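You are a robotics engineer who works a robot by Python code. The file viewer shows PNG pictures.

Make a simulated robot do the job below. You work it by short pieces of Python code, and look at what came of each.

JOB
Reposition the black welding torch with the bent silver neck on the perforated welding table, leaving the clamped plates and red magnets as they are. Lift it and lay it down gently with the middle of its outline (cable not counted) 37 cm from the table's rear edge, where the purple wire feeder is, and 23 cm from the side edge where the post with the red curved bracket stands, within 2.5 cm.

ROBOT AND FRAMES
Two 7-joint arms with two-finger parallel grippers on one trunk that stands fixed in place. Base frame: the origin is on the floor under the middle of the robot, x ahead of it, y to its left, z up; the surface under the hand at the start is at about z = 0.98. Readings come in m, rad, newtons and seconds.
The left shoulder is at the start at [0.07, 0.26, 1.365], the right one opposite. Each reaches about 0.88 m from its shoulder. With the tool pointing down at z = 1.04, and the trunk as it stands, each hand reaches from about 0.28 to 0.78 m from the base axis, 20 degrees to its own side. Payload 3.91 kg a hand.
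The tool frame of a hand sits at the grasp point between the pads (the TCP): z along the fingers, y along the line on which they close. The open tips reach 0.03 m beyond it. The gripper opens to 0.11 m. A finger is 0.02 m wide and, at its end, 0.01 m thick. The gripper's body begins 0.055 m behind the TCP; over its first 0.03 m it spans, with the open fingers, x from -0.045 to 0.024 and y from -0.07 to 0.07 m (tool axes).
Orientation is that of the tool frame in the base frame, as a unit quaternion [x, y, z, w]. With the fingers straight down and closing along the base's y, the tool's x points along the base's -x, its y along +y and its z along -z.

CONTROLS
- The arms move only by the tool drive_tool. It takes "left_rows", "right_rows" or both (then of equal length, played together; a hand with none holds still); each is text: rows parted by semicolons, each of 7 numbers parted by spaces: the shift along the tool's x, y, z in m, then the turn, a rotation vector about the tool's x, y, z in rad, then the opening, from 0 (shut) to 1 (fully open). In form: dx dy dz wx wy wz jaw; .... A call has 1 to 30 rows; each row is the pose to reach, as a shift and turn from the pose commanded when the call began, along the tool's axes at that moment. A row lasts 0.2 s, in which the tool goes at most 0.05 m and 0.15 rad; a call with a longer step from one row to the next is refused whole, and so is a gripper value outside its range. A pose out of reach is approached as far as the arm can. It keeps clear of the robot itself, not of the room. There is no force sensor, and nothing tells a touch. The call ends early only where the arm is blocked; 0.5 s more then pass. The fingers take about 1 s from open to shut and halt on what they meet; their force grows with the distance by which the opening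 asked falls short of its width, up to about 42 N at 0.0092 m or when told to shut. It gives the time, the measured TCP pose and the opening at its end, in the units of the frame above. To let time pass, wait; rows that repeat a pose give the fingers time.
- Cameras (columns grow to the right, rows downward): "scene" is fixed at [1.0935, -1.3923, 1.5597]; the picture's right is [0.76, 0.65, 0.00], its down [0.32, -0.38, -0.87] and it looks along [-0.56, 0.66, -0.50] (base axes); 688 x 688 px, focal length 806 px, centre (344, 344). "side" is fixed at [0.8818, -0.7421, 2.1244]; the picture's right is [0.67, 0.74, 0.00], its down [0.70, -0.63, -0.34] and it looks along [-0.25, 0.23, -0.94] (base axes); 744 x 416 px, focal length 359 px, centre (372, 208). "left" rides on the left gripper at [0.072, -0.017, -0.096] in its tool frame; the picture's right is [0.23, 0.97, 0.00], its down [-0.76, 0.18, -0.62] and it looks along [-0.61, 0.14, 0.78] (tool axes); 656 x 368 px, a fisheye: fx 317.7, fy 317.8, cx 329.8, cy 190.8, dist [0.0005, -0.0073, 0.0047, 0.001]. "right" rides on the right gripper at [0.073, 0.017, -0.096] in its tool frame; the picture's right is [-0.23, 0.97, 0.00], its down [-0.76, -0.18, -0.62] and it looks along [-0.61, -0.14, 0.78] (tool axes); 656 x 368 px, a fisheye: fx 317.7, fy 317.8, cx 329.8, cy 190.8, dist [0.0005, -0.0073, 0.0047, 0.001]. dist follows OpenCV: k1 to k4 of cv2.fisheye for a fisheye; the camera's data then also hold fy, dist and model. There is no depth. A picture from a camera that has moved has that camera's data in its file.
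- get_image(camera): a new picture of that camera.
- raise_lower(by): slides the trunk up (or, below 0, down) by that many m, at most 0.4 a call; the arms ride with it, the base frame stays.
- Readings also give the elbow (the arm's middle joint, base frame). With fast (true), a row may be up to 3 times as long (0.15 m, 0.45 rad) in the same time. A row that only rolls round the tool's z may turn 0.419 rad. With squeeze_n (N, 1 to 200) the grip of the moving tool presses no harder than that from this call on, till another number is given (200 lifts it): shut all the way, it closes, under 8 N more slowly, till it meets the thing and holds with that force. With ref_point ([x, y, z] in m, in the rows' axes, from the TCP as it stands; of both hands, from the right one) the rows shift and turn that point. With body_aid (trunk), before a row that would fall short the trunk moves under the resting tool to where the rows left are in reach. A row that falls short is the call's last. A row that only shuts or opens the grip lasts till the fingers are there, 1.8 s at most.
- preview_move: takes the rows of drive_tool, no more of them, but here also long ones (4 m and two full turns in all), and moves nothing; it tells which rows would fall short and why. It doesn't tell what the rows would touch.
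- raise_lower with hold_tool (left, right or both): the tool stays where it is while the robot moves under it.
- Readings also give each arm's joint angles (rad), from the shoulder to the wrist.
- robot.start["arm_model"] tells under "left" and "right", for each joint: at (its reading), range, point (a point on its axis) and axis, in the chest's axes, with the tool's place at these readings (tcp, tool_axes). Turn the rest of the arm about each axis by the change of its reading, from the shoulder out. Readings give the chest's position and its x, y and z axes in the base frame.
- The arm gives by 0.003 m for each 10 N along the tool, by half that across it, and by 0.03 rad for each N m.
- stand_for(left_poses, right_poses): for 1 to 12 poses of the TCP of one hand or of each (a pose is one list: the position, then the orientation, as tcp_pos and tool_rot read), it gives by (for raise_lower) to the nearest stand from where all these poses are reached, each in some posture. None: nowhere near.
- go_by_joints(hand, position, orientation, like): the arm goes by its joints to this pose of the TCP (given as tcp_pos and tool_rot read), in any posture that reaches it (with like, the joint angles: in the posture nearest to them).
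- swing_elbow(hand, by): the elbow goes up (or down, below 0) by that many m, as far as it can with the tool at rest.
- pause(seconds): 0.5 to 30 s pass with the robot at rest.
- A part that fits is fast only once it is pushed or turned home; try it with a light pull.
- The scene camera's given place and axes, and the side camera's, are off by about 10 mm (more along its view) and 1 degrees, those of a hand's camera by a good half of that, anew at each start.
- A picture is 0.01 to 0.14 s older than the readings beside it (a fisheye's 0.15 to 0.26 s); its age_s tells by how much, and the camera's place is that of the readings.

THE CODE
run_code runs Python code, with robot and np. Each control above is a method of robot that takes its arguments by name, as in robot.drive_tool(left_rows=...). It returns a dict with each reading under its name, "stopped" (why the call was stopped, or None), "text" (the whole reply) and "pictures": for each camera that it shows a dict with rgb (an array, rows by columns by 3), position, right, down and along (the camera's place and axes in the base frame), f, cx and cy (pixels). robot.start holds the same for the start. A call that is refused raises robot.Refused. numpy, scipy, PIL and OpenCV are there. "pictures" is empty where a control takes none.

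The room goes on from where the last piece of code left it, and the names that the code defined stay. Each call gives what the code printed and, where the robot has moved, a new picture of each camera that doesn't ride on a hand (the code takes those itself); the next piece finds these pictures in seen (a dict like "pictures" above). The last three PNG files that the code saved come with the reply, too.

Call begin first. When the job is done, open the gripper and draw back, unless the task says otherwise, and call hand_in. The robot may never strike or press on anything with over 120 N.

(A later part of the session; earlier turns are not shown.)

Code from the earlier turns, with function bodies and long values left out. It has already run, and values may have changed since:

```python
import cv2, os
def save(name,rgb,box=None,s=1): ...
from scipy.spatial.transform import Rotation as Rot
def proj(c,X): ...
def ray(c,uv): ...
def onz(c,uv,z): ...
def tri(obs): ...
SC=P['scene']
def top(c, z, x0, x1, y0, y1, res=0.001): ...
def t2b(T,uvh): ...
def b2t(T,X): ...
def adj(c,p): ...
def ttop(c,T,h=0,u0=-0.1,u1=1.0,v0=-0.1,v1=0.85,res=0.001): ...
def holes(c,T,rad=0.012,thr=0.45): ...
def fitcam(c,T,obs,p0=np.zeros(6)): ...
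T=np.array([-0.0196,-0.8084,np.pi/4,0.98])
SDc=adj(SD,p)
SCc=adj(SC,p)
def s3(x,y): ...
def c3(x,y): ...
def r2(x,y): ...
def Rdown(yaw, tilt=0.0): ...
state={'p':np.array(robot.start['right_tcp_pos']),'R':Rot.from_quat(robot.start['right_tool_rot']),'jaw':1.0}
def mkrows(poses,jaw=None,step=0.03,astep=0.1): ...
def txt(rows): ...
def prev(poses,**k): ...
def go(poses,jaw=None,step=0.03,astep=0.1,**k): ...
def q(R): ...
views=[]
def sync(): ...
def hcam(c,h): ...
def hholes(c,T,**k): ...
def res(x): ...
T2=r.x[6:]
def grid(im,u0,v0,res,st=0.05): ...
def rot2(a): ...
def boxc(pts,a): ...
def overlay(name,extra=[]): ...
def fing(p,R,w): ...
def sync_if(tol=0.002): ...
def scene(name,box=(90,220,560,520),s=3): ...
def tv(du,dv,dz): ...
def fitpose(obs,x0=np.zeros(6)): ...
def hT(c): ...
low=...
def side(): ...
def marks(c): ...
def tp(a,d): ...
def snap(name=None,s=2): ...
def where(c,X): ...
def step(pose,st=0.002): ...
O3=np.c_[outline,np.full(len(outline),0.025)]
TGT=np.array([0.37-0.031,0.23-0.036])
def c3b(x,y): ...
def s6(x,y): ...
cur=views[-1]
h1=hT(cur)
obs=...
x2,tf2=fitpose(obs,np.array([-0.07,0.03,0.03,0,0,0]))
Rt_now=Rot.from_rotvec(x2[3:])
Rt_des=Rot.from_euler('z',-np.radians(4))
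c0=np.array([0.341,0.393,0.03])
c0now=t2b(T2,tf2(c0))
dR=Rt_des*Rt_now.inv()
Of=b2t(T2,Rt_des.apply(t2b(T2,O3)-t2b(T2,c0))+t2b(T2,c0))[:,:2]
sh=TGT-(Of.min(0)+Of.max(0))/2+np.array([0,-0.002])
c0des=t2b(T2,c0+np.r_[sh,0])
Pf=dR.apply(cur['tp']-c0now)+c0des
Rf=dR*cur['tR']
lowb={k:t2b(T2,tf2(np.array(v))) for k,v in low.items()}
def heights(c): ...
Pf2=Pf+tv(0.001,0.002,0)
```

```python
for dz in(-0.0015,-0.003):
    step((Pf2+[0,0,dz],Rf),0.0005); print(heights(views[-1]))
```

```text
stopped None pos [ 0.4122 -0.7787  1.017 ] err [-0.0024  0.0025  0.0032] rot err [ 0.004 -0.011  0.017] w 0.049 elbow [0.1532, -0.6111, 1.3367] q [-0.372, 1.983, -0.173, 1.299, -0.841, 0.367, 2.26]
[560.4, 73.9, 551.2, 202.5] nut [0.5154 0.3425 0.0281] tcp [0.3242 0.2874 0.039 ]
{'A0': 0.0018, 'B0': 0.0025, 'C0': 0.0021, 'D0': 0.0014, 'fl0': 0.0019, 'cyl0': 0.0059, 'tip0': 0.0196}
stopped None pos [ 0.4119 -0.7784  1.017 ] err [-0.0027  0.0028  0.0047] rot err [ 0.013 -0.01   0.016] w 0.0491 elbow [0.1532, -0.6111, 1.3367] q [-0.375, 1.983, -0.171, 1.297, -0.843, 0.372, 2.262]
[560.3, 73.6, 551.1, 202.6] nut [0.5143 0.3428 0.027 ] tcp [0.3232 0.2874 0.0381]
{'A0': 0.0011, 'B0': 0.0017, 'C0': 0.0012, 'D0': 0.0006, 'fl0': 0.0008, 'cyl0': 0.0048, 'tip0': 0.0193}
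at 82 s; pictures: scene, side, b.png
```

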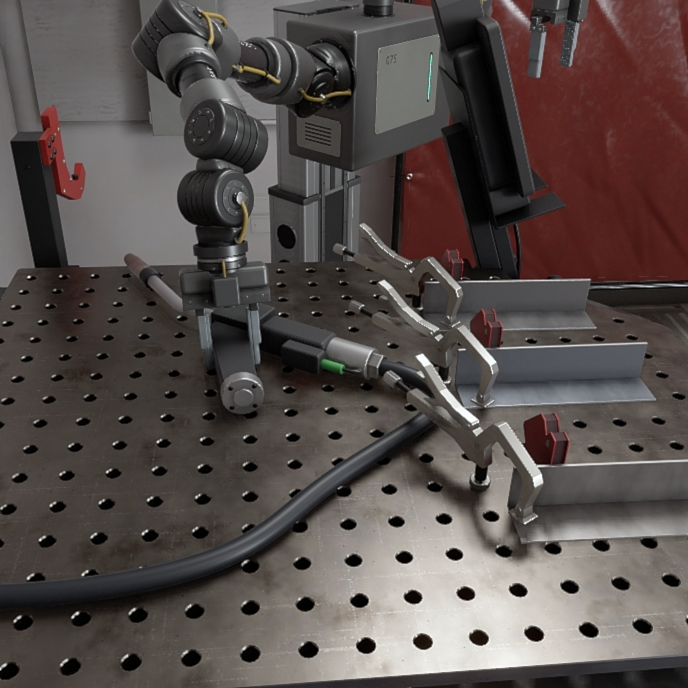

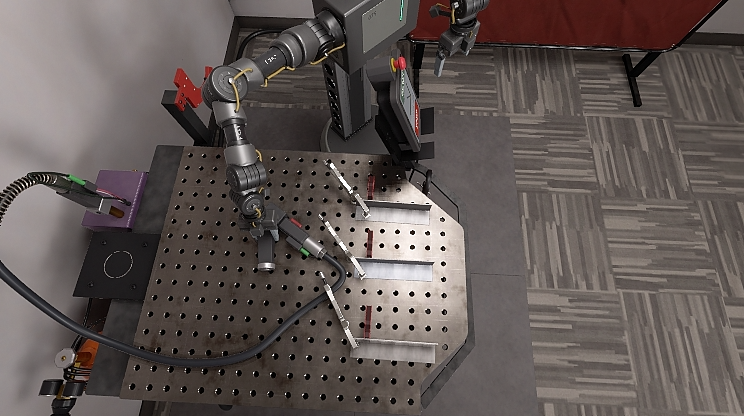

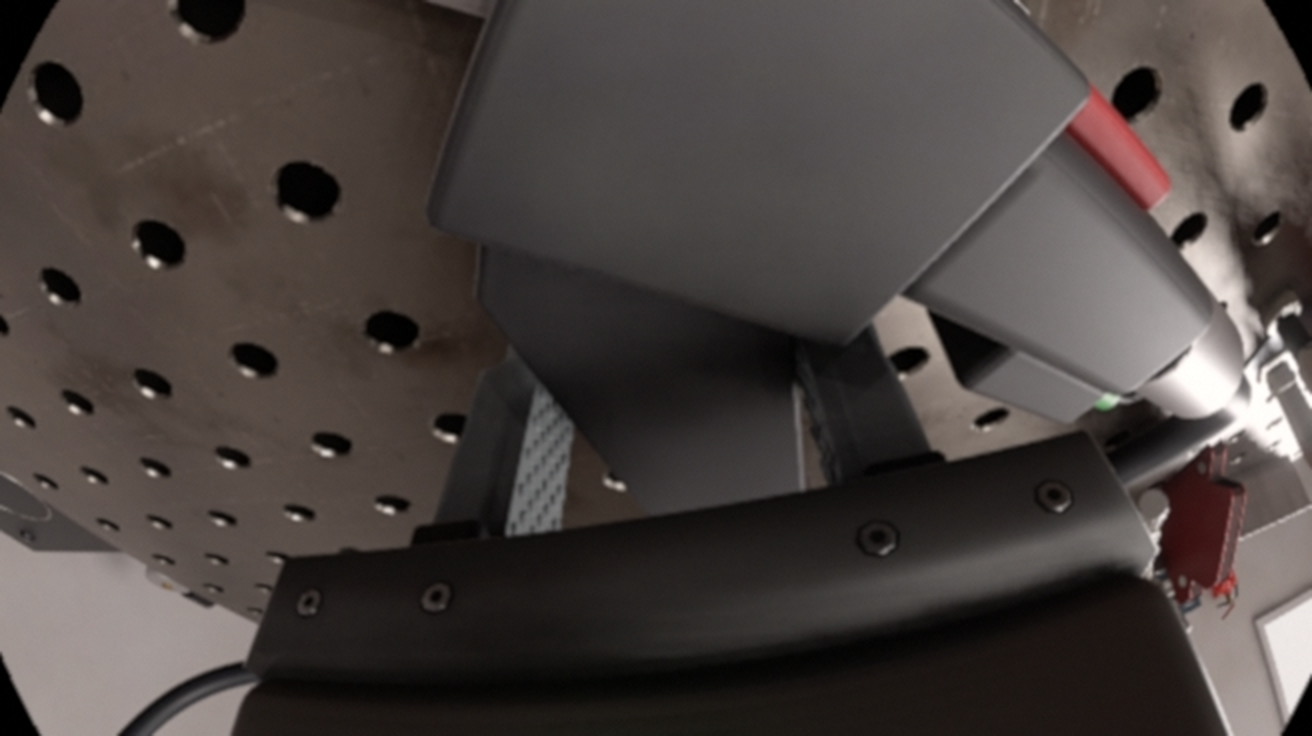

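```python
go([(Pf2+[0,0,-0.001],Rf)],step=0.001)
go([(state['p'],Rf)],jaw=0.43)
go([(state['p'],Rf)],jaw=0.56); snap('b.png')
zt=Rf.apply([0,0,1])
go([(state['p']-0.06*zt+tv(0,0.003,0),Rf)],step=0.006)
go([(state['p']+[0,0,0.08],Rf)],step=0.02); snap('c.png')
scene('s.png',(90,180,560,480),3);
```

```text
stopped None pos [ 0.4113 -0.7793  1.0161] err [-0.0033  0.0019  0.0018] rot err [ 0.01  -0.007  0.013] w 0.0492 elbow [0.1525, -0.6071, 1.3399] q [-0.375, 1.983, -0.171, 1.297, -0.845, 0.372, 2.262]
stopped None pos [ 0.4129 -0.7792  1.0173] err [-0.0017  0.002   0.003 ] rot err [0.001 0.002 0.007] w 0.0493 elbow [0.1569, -0.607, 1.3392] q [-0.391, 1.993, -0.161, 1.297, -0.852, 0.368, 2.274]
stopped None pos [ 0.4116 -0.7807  1.0133] err [-0.003   0.0005 -0.001 ] rot err [ 0.002 -0.005  0.001] w 0.0614 elbow [0.1579, -0.609, 1.3347] q [-0.408, 1.983, -0.15, 1.283, -0.841, 0.367, 2.274]
stopped None pos [ 0.3999 -0.7719  1.0726] err [-0.0037  0.0014  0.0006] rot err [ 0.002 -0.005  0.001] w 0.0614 elbow [0.1369, -0.5999, 1.3653] q [-0.229, 2.044, -0.22, 1.325, -0.951, 0.408, 2.25]
stopped None pos [ 0.4001 -0.7726  1.1516] err [-0.0035  0.0007 -0.0004] rot err [ 0.002 -0.005  0.001] w 0.0614 elbow [0.1425, -0.5741, 1.4129] q [-0.209, 2.173, -0.234, 1.246, -1.007, 0.574, 2.213]
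at 90 s; pictures: scene, side, b.png, c.png, s.png
```

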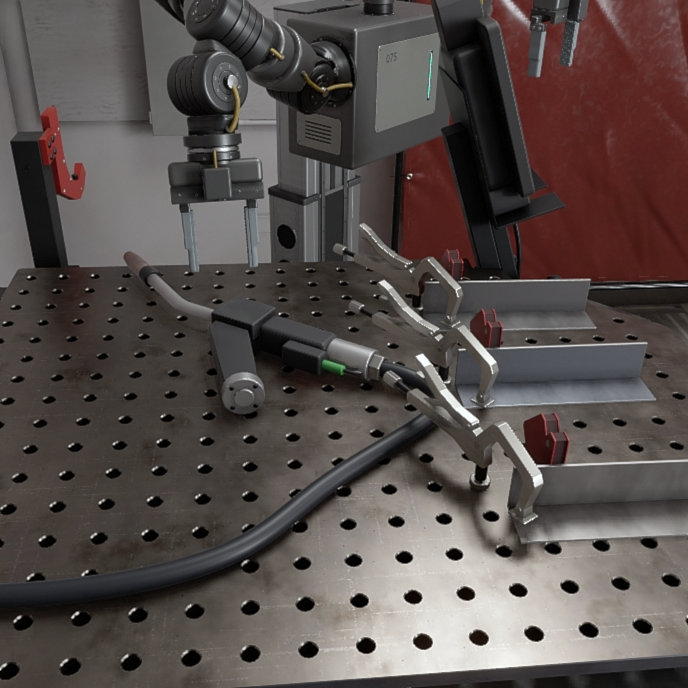

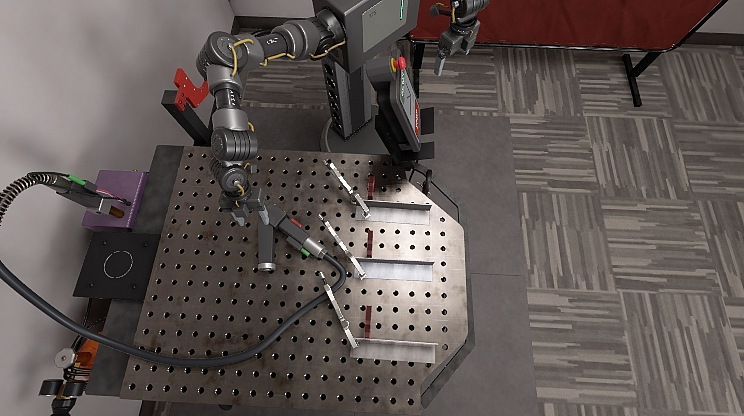

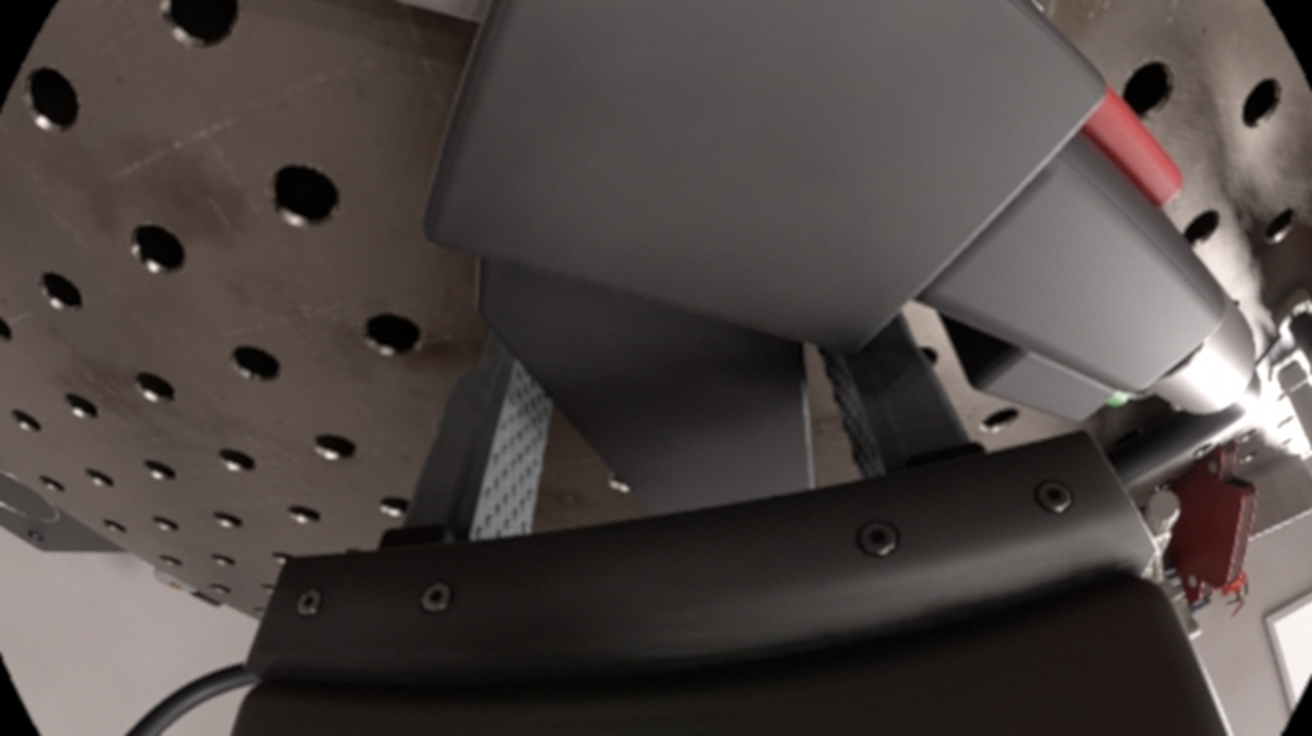

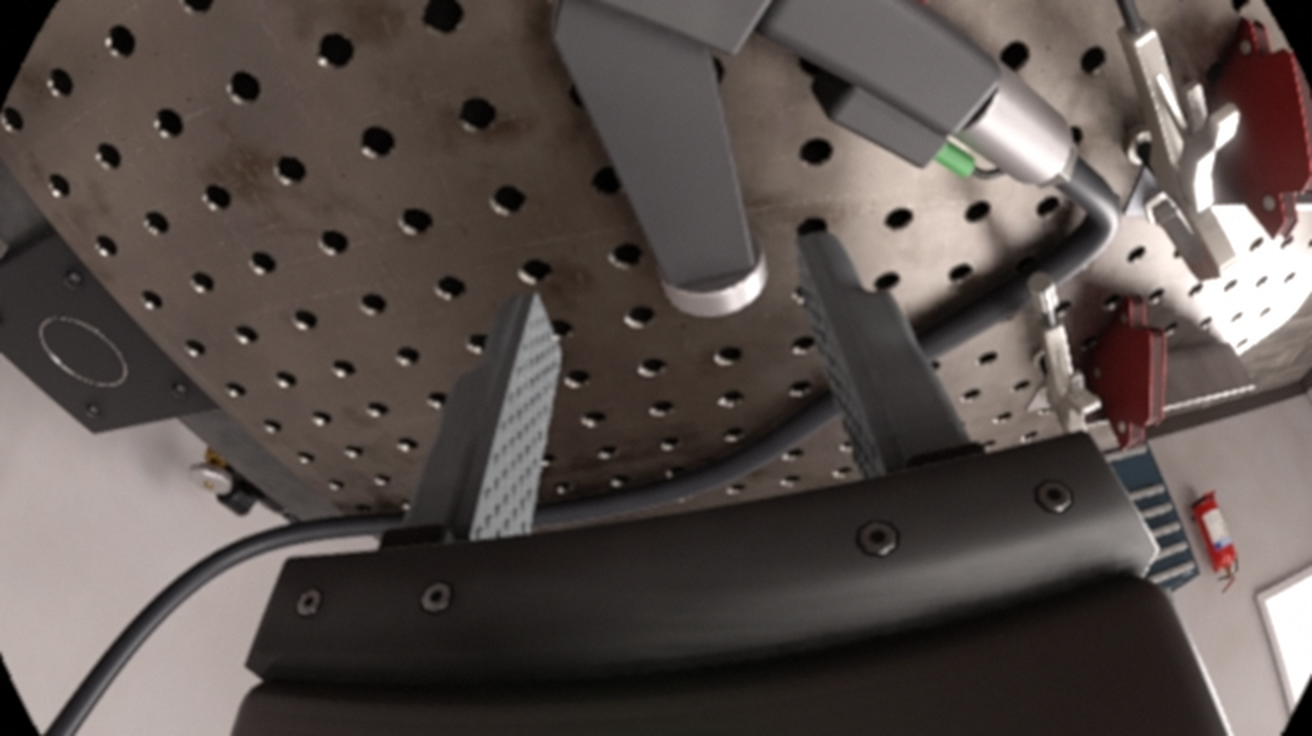

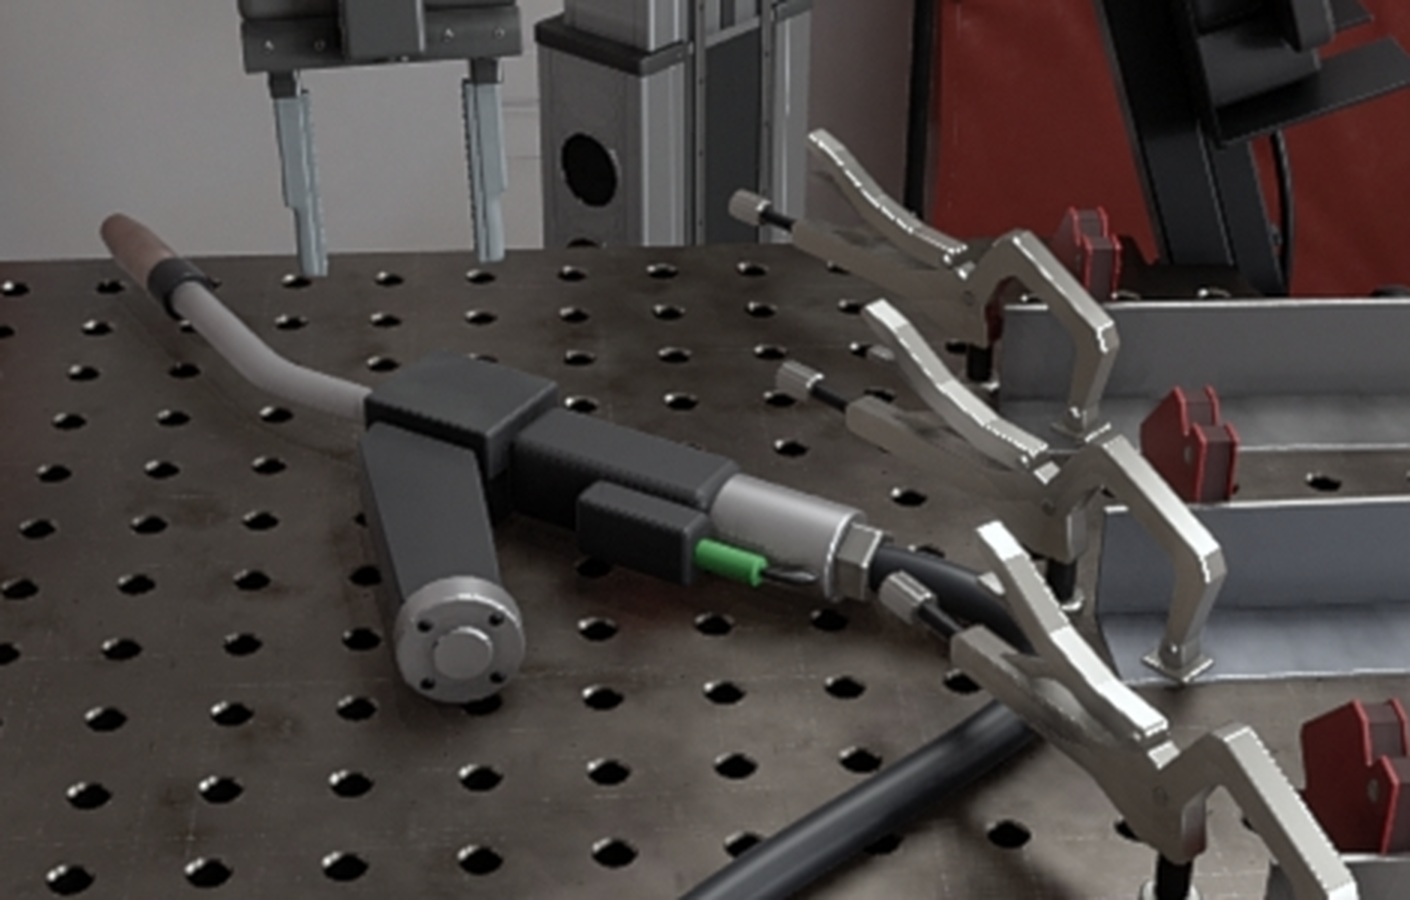

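```python
go([((0.40,-0.74,1.23),Rdown(np.radians(-15)))],jaw=1.0,step=0.025)
r=robot.raise_lower(by=0.15,hold_tool='both'); print(r['stopped'],r['left_tcp_pos'],r['right_tcp_pos'])
sync()
poses=[((0.40,-0.62,1.24),Rdown(0)),((0.43,-0.47,1.24),Rdown(0))]
prev(poses); go(poses)
robot.pause(seconds=3)
sd=side(); sc=scene('s.png',(90,180,560,480),3)
im=grid(ttop(sd,T,0.025,-0.06,0.74,-0.08,0.52,0.0006),-0.06,-0.08,0.0006)
pp=lambda u,v:(int(round((u+0.06)/0.0006)),int(round((v+0.08)/0.0006)))
cv2.drawMarker(im,pp(*TGT),(0,255,255),cv2.MARKER_CROSS,24,1)
cv2.line(im,pp(-0.031,-0.036),pp(0.7,-0.036),(0,255,255),1); cv2.line(im,pp(-0.031,-0.036),pp(-0.031,0.5),(0,255,255),1)
save('a.png',im)
d=np.abs(sc['rgb'].astype(float)-SC['rgb'].astype(float)).mean(-1); save('d.png',np.clip(d*5,0,255),None,1.3)
```

```text
stopped None pos [ 0.3967 -0.7395  1.23  ] err [-0.0033  0.0005  0.    ] rot err [ 0.003 -0.008  0.007] w 0.11 elbow [0.2336, -0.5044, 1.4501] q [-0.506, 2.471, -0.471, 0.97, -0.967, 1.253, 1.693]
None [0.4559, -0.0342, 1.2848] [0.3972, -0.7383, 1.2286]
every row is in reach
stopped None pos [ 0.4287 -0.4697  1.2405] err [-0.0013  0.0003  0.0005] rot err [-0.002  0.002  0.   ] w 0.11 elbow [0.2068, -0.5268, 1.6006] q [-0.417, 2.351, 0.201, 1.997, -0.956, 0.496, 2.407]
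at 101 s; pictures: scene, side, s.png, a.png, d.png
```

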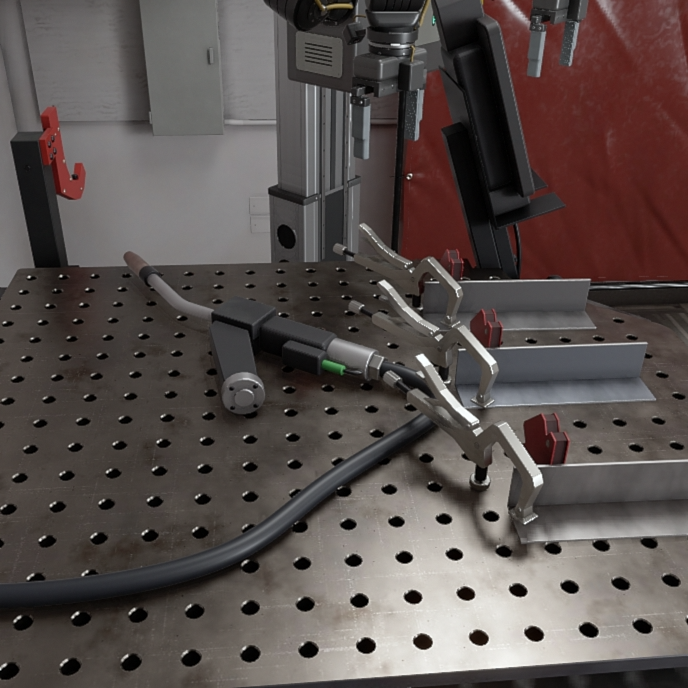

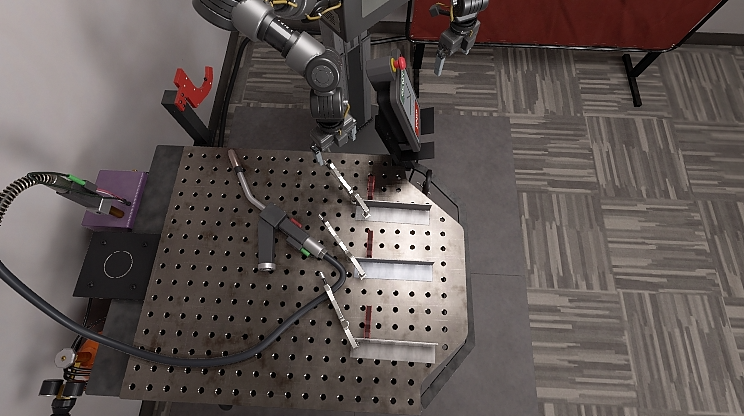

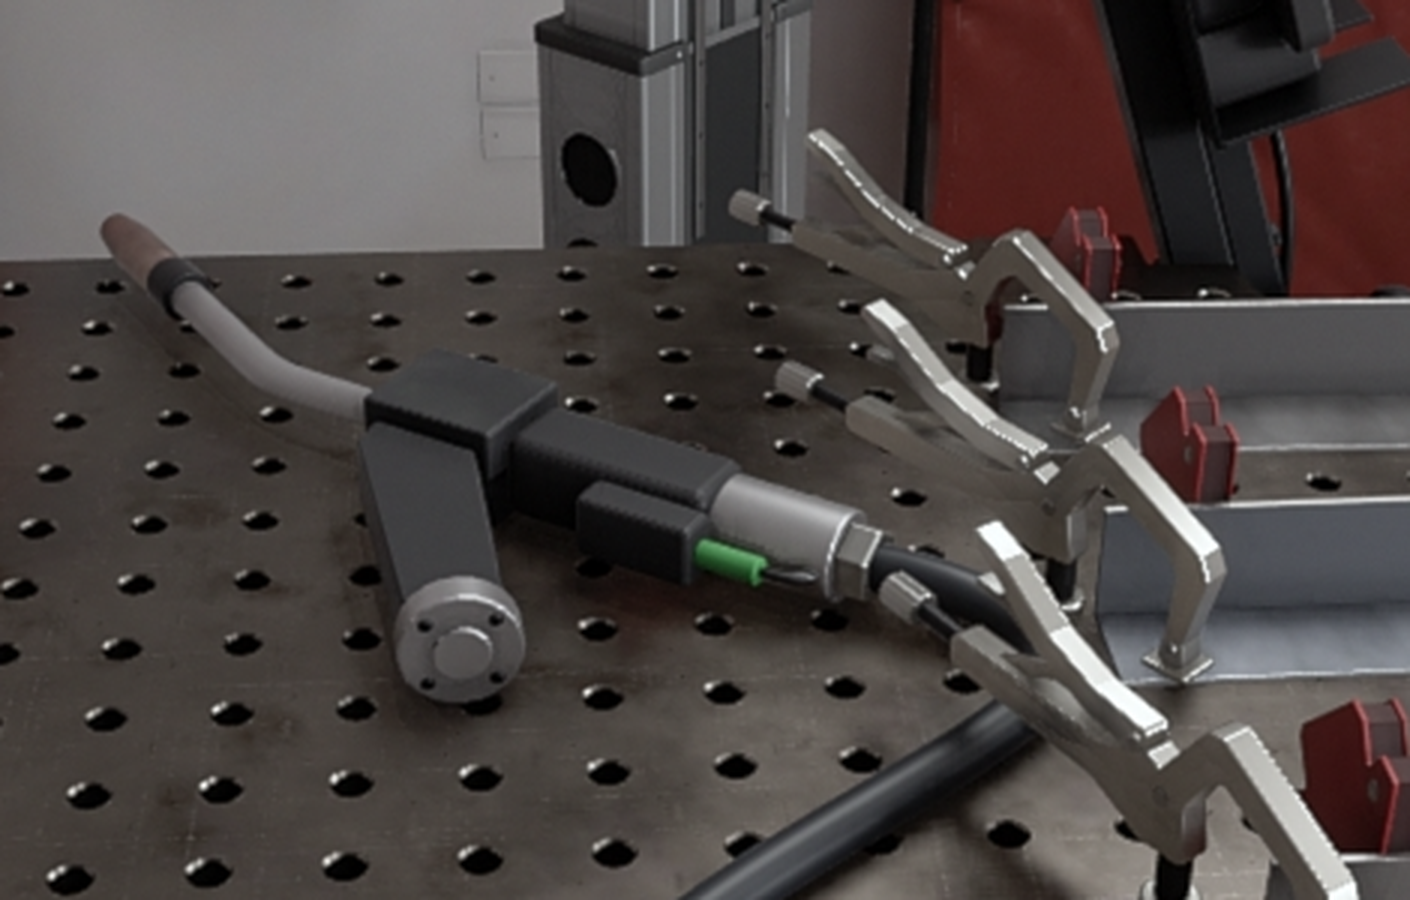

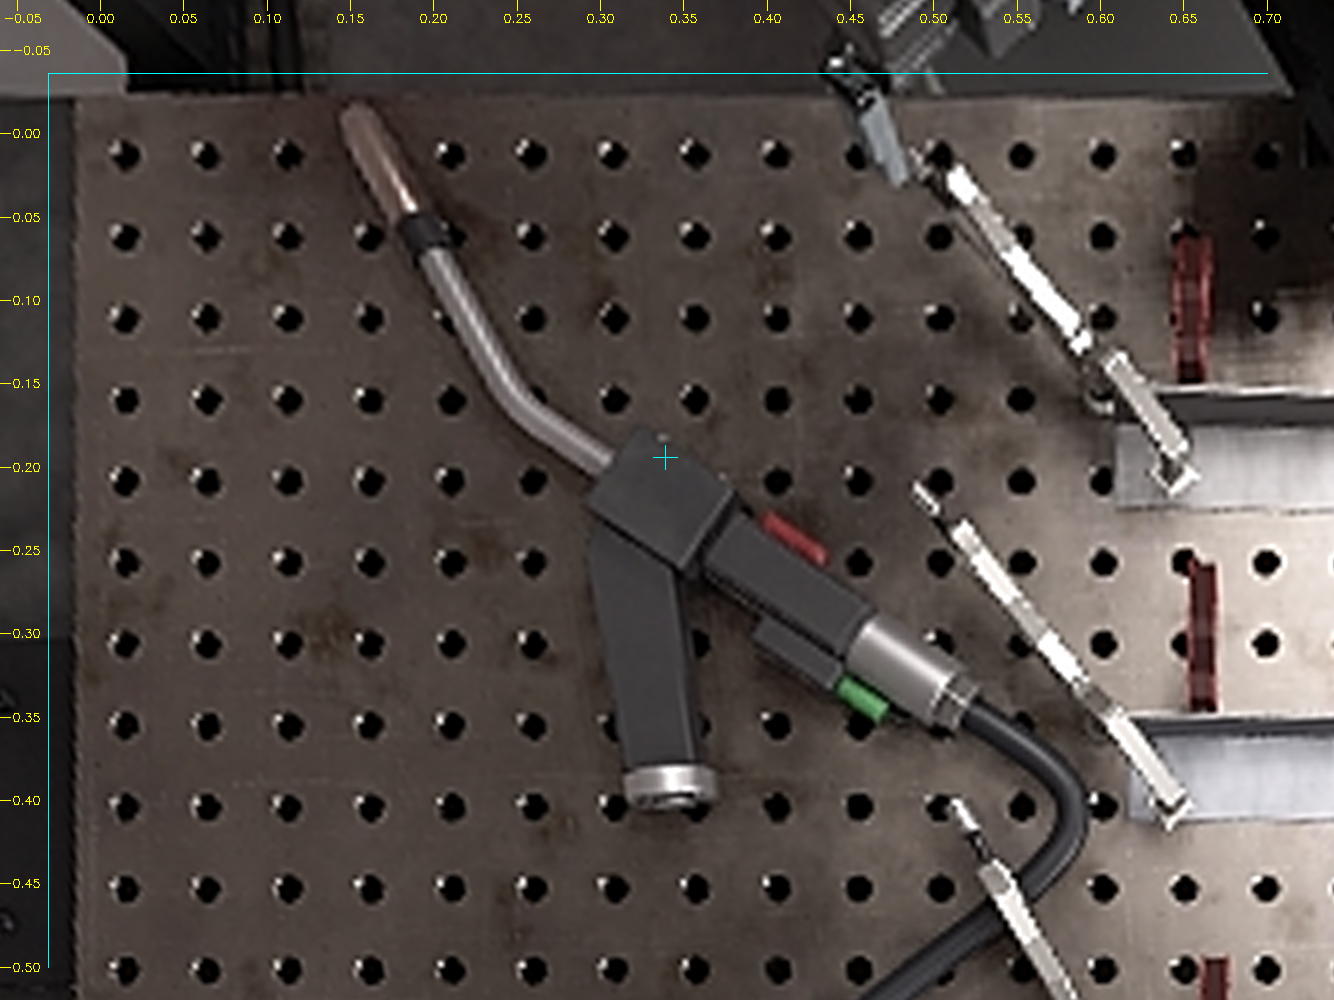

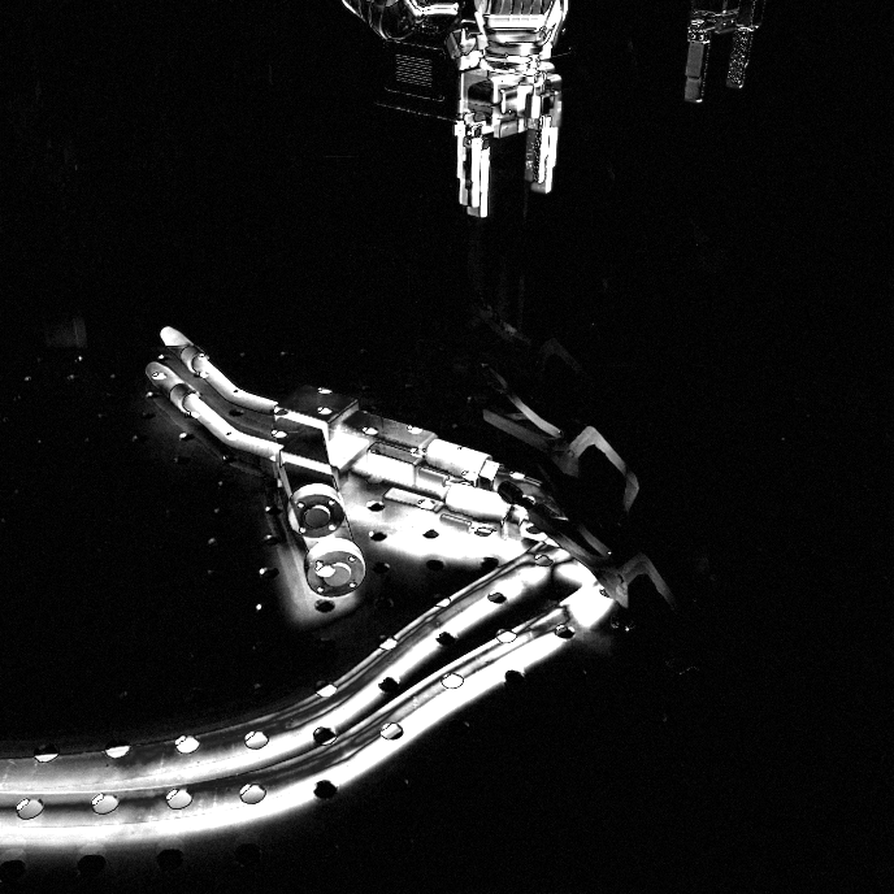

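Request:
hand_in()

```text
Handed in.
```

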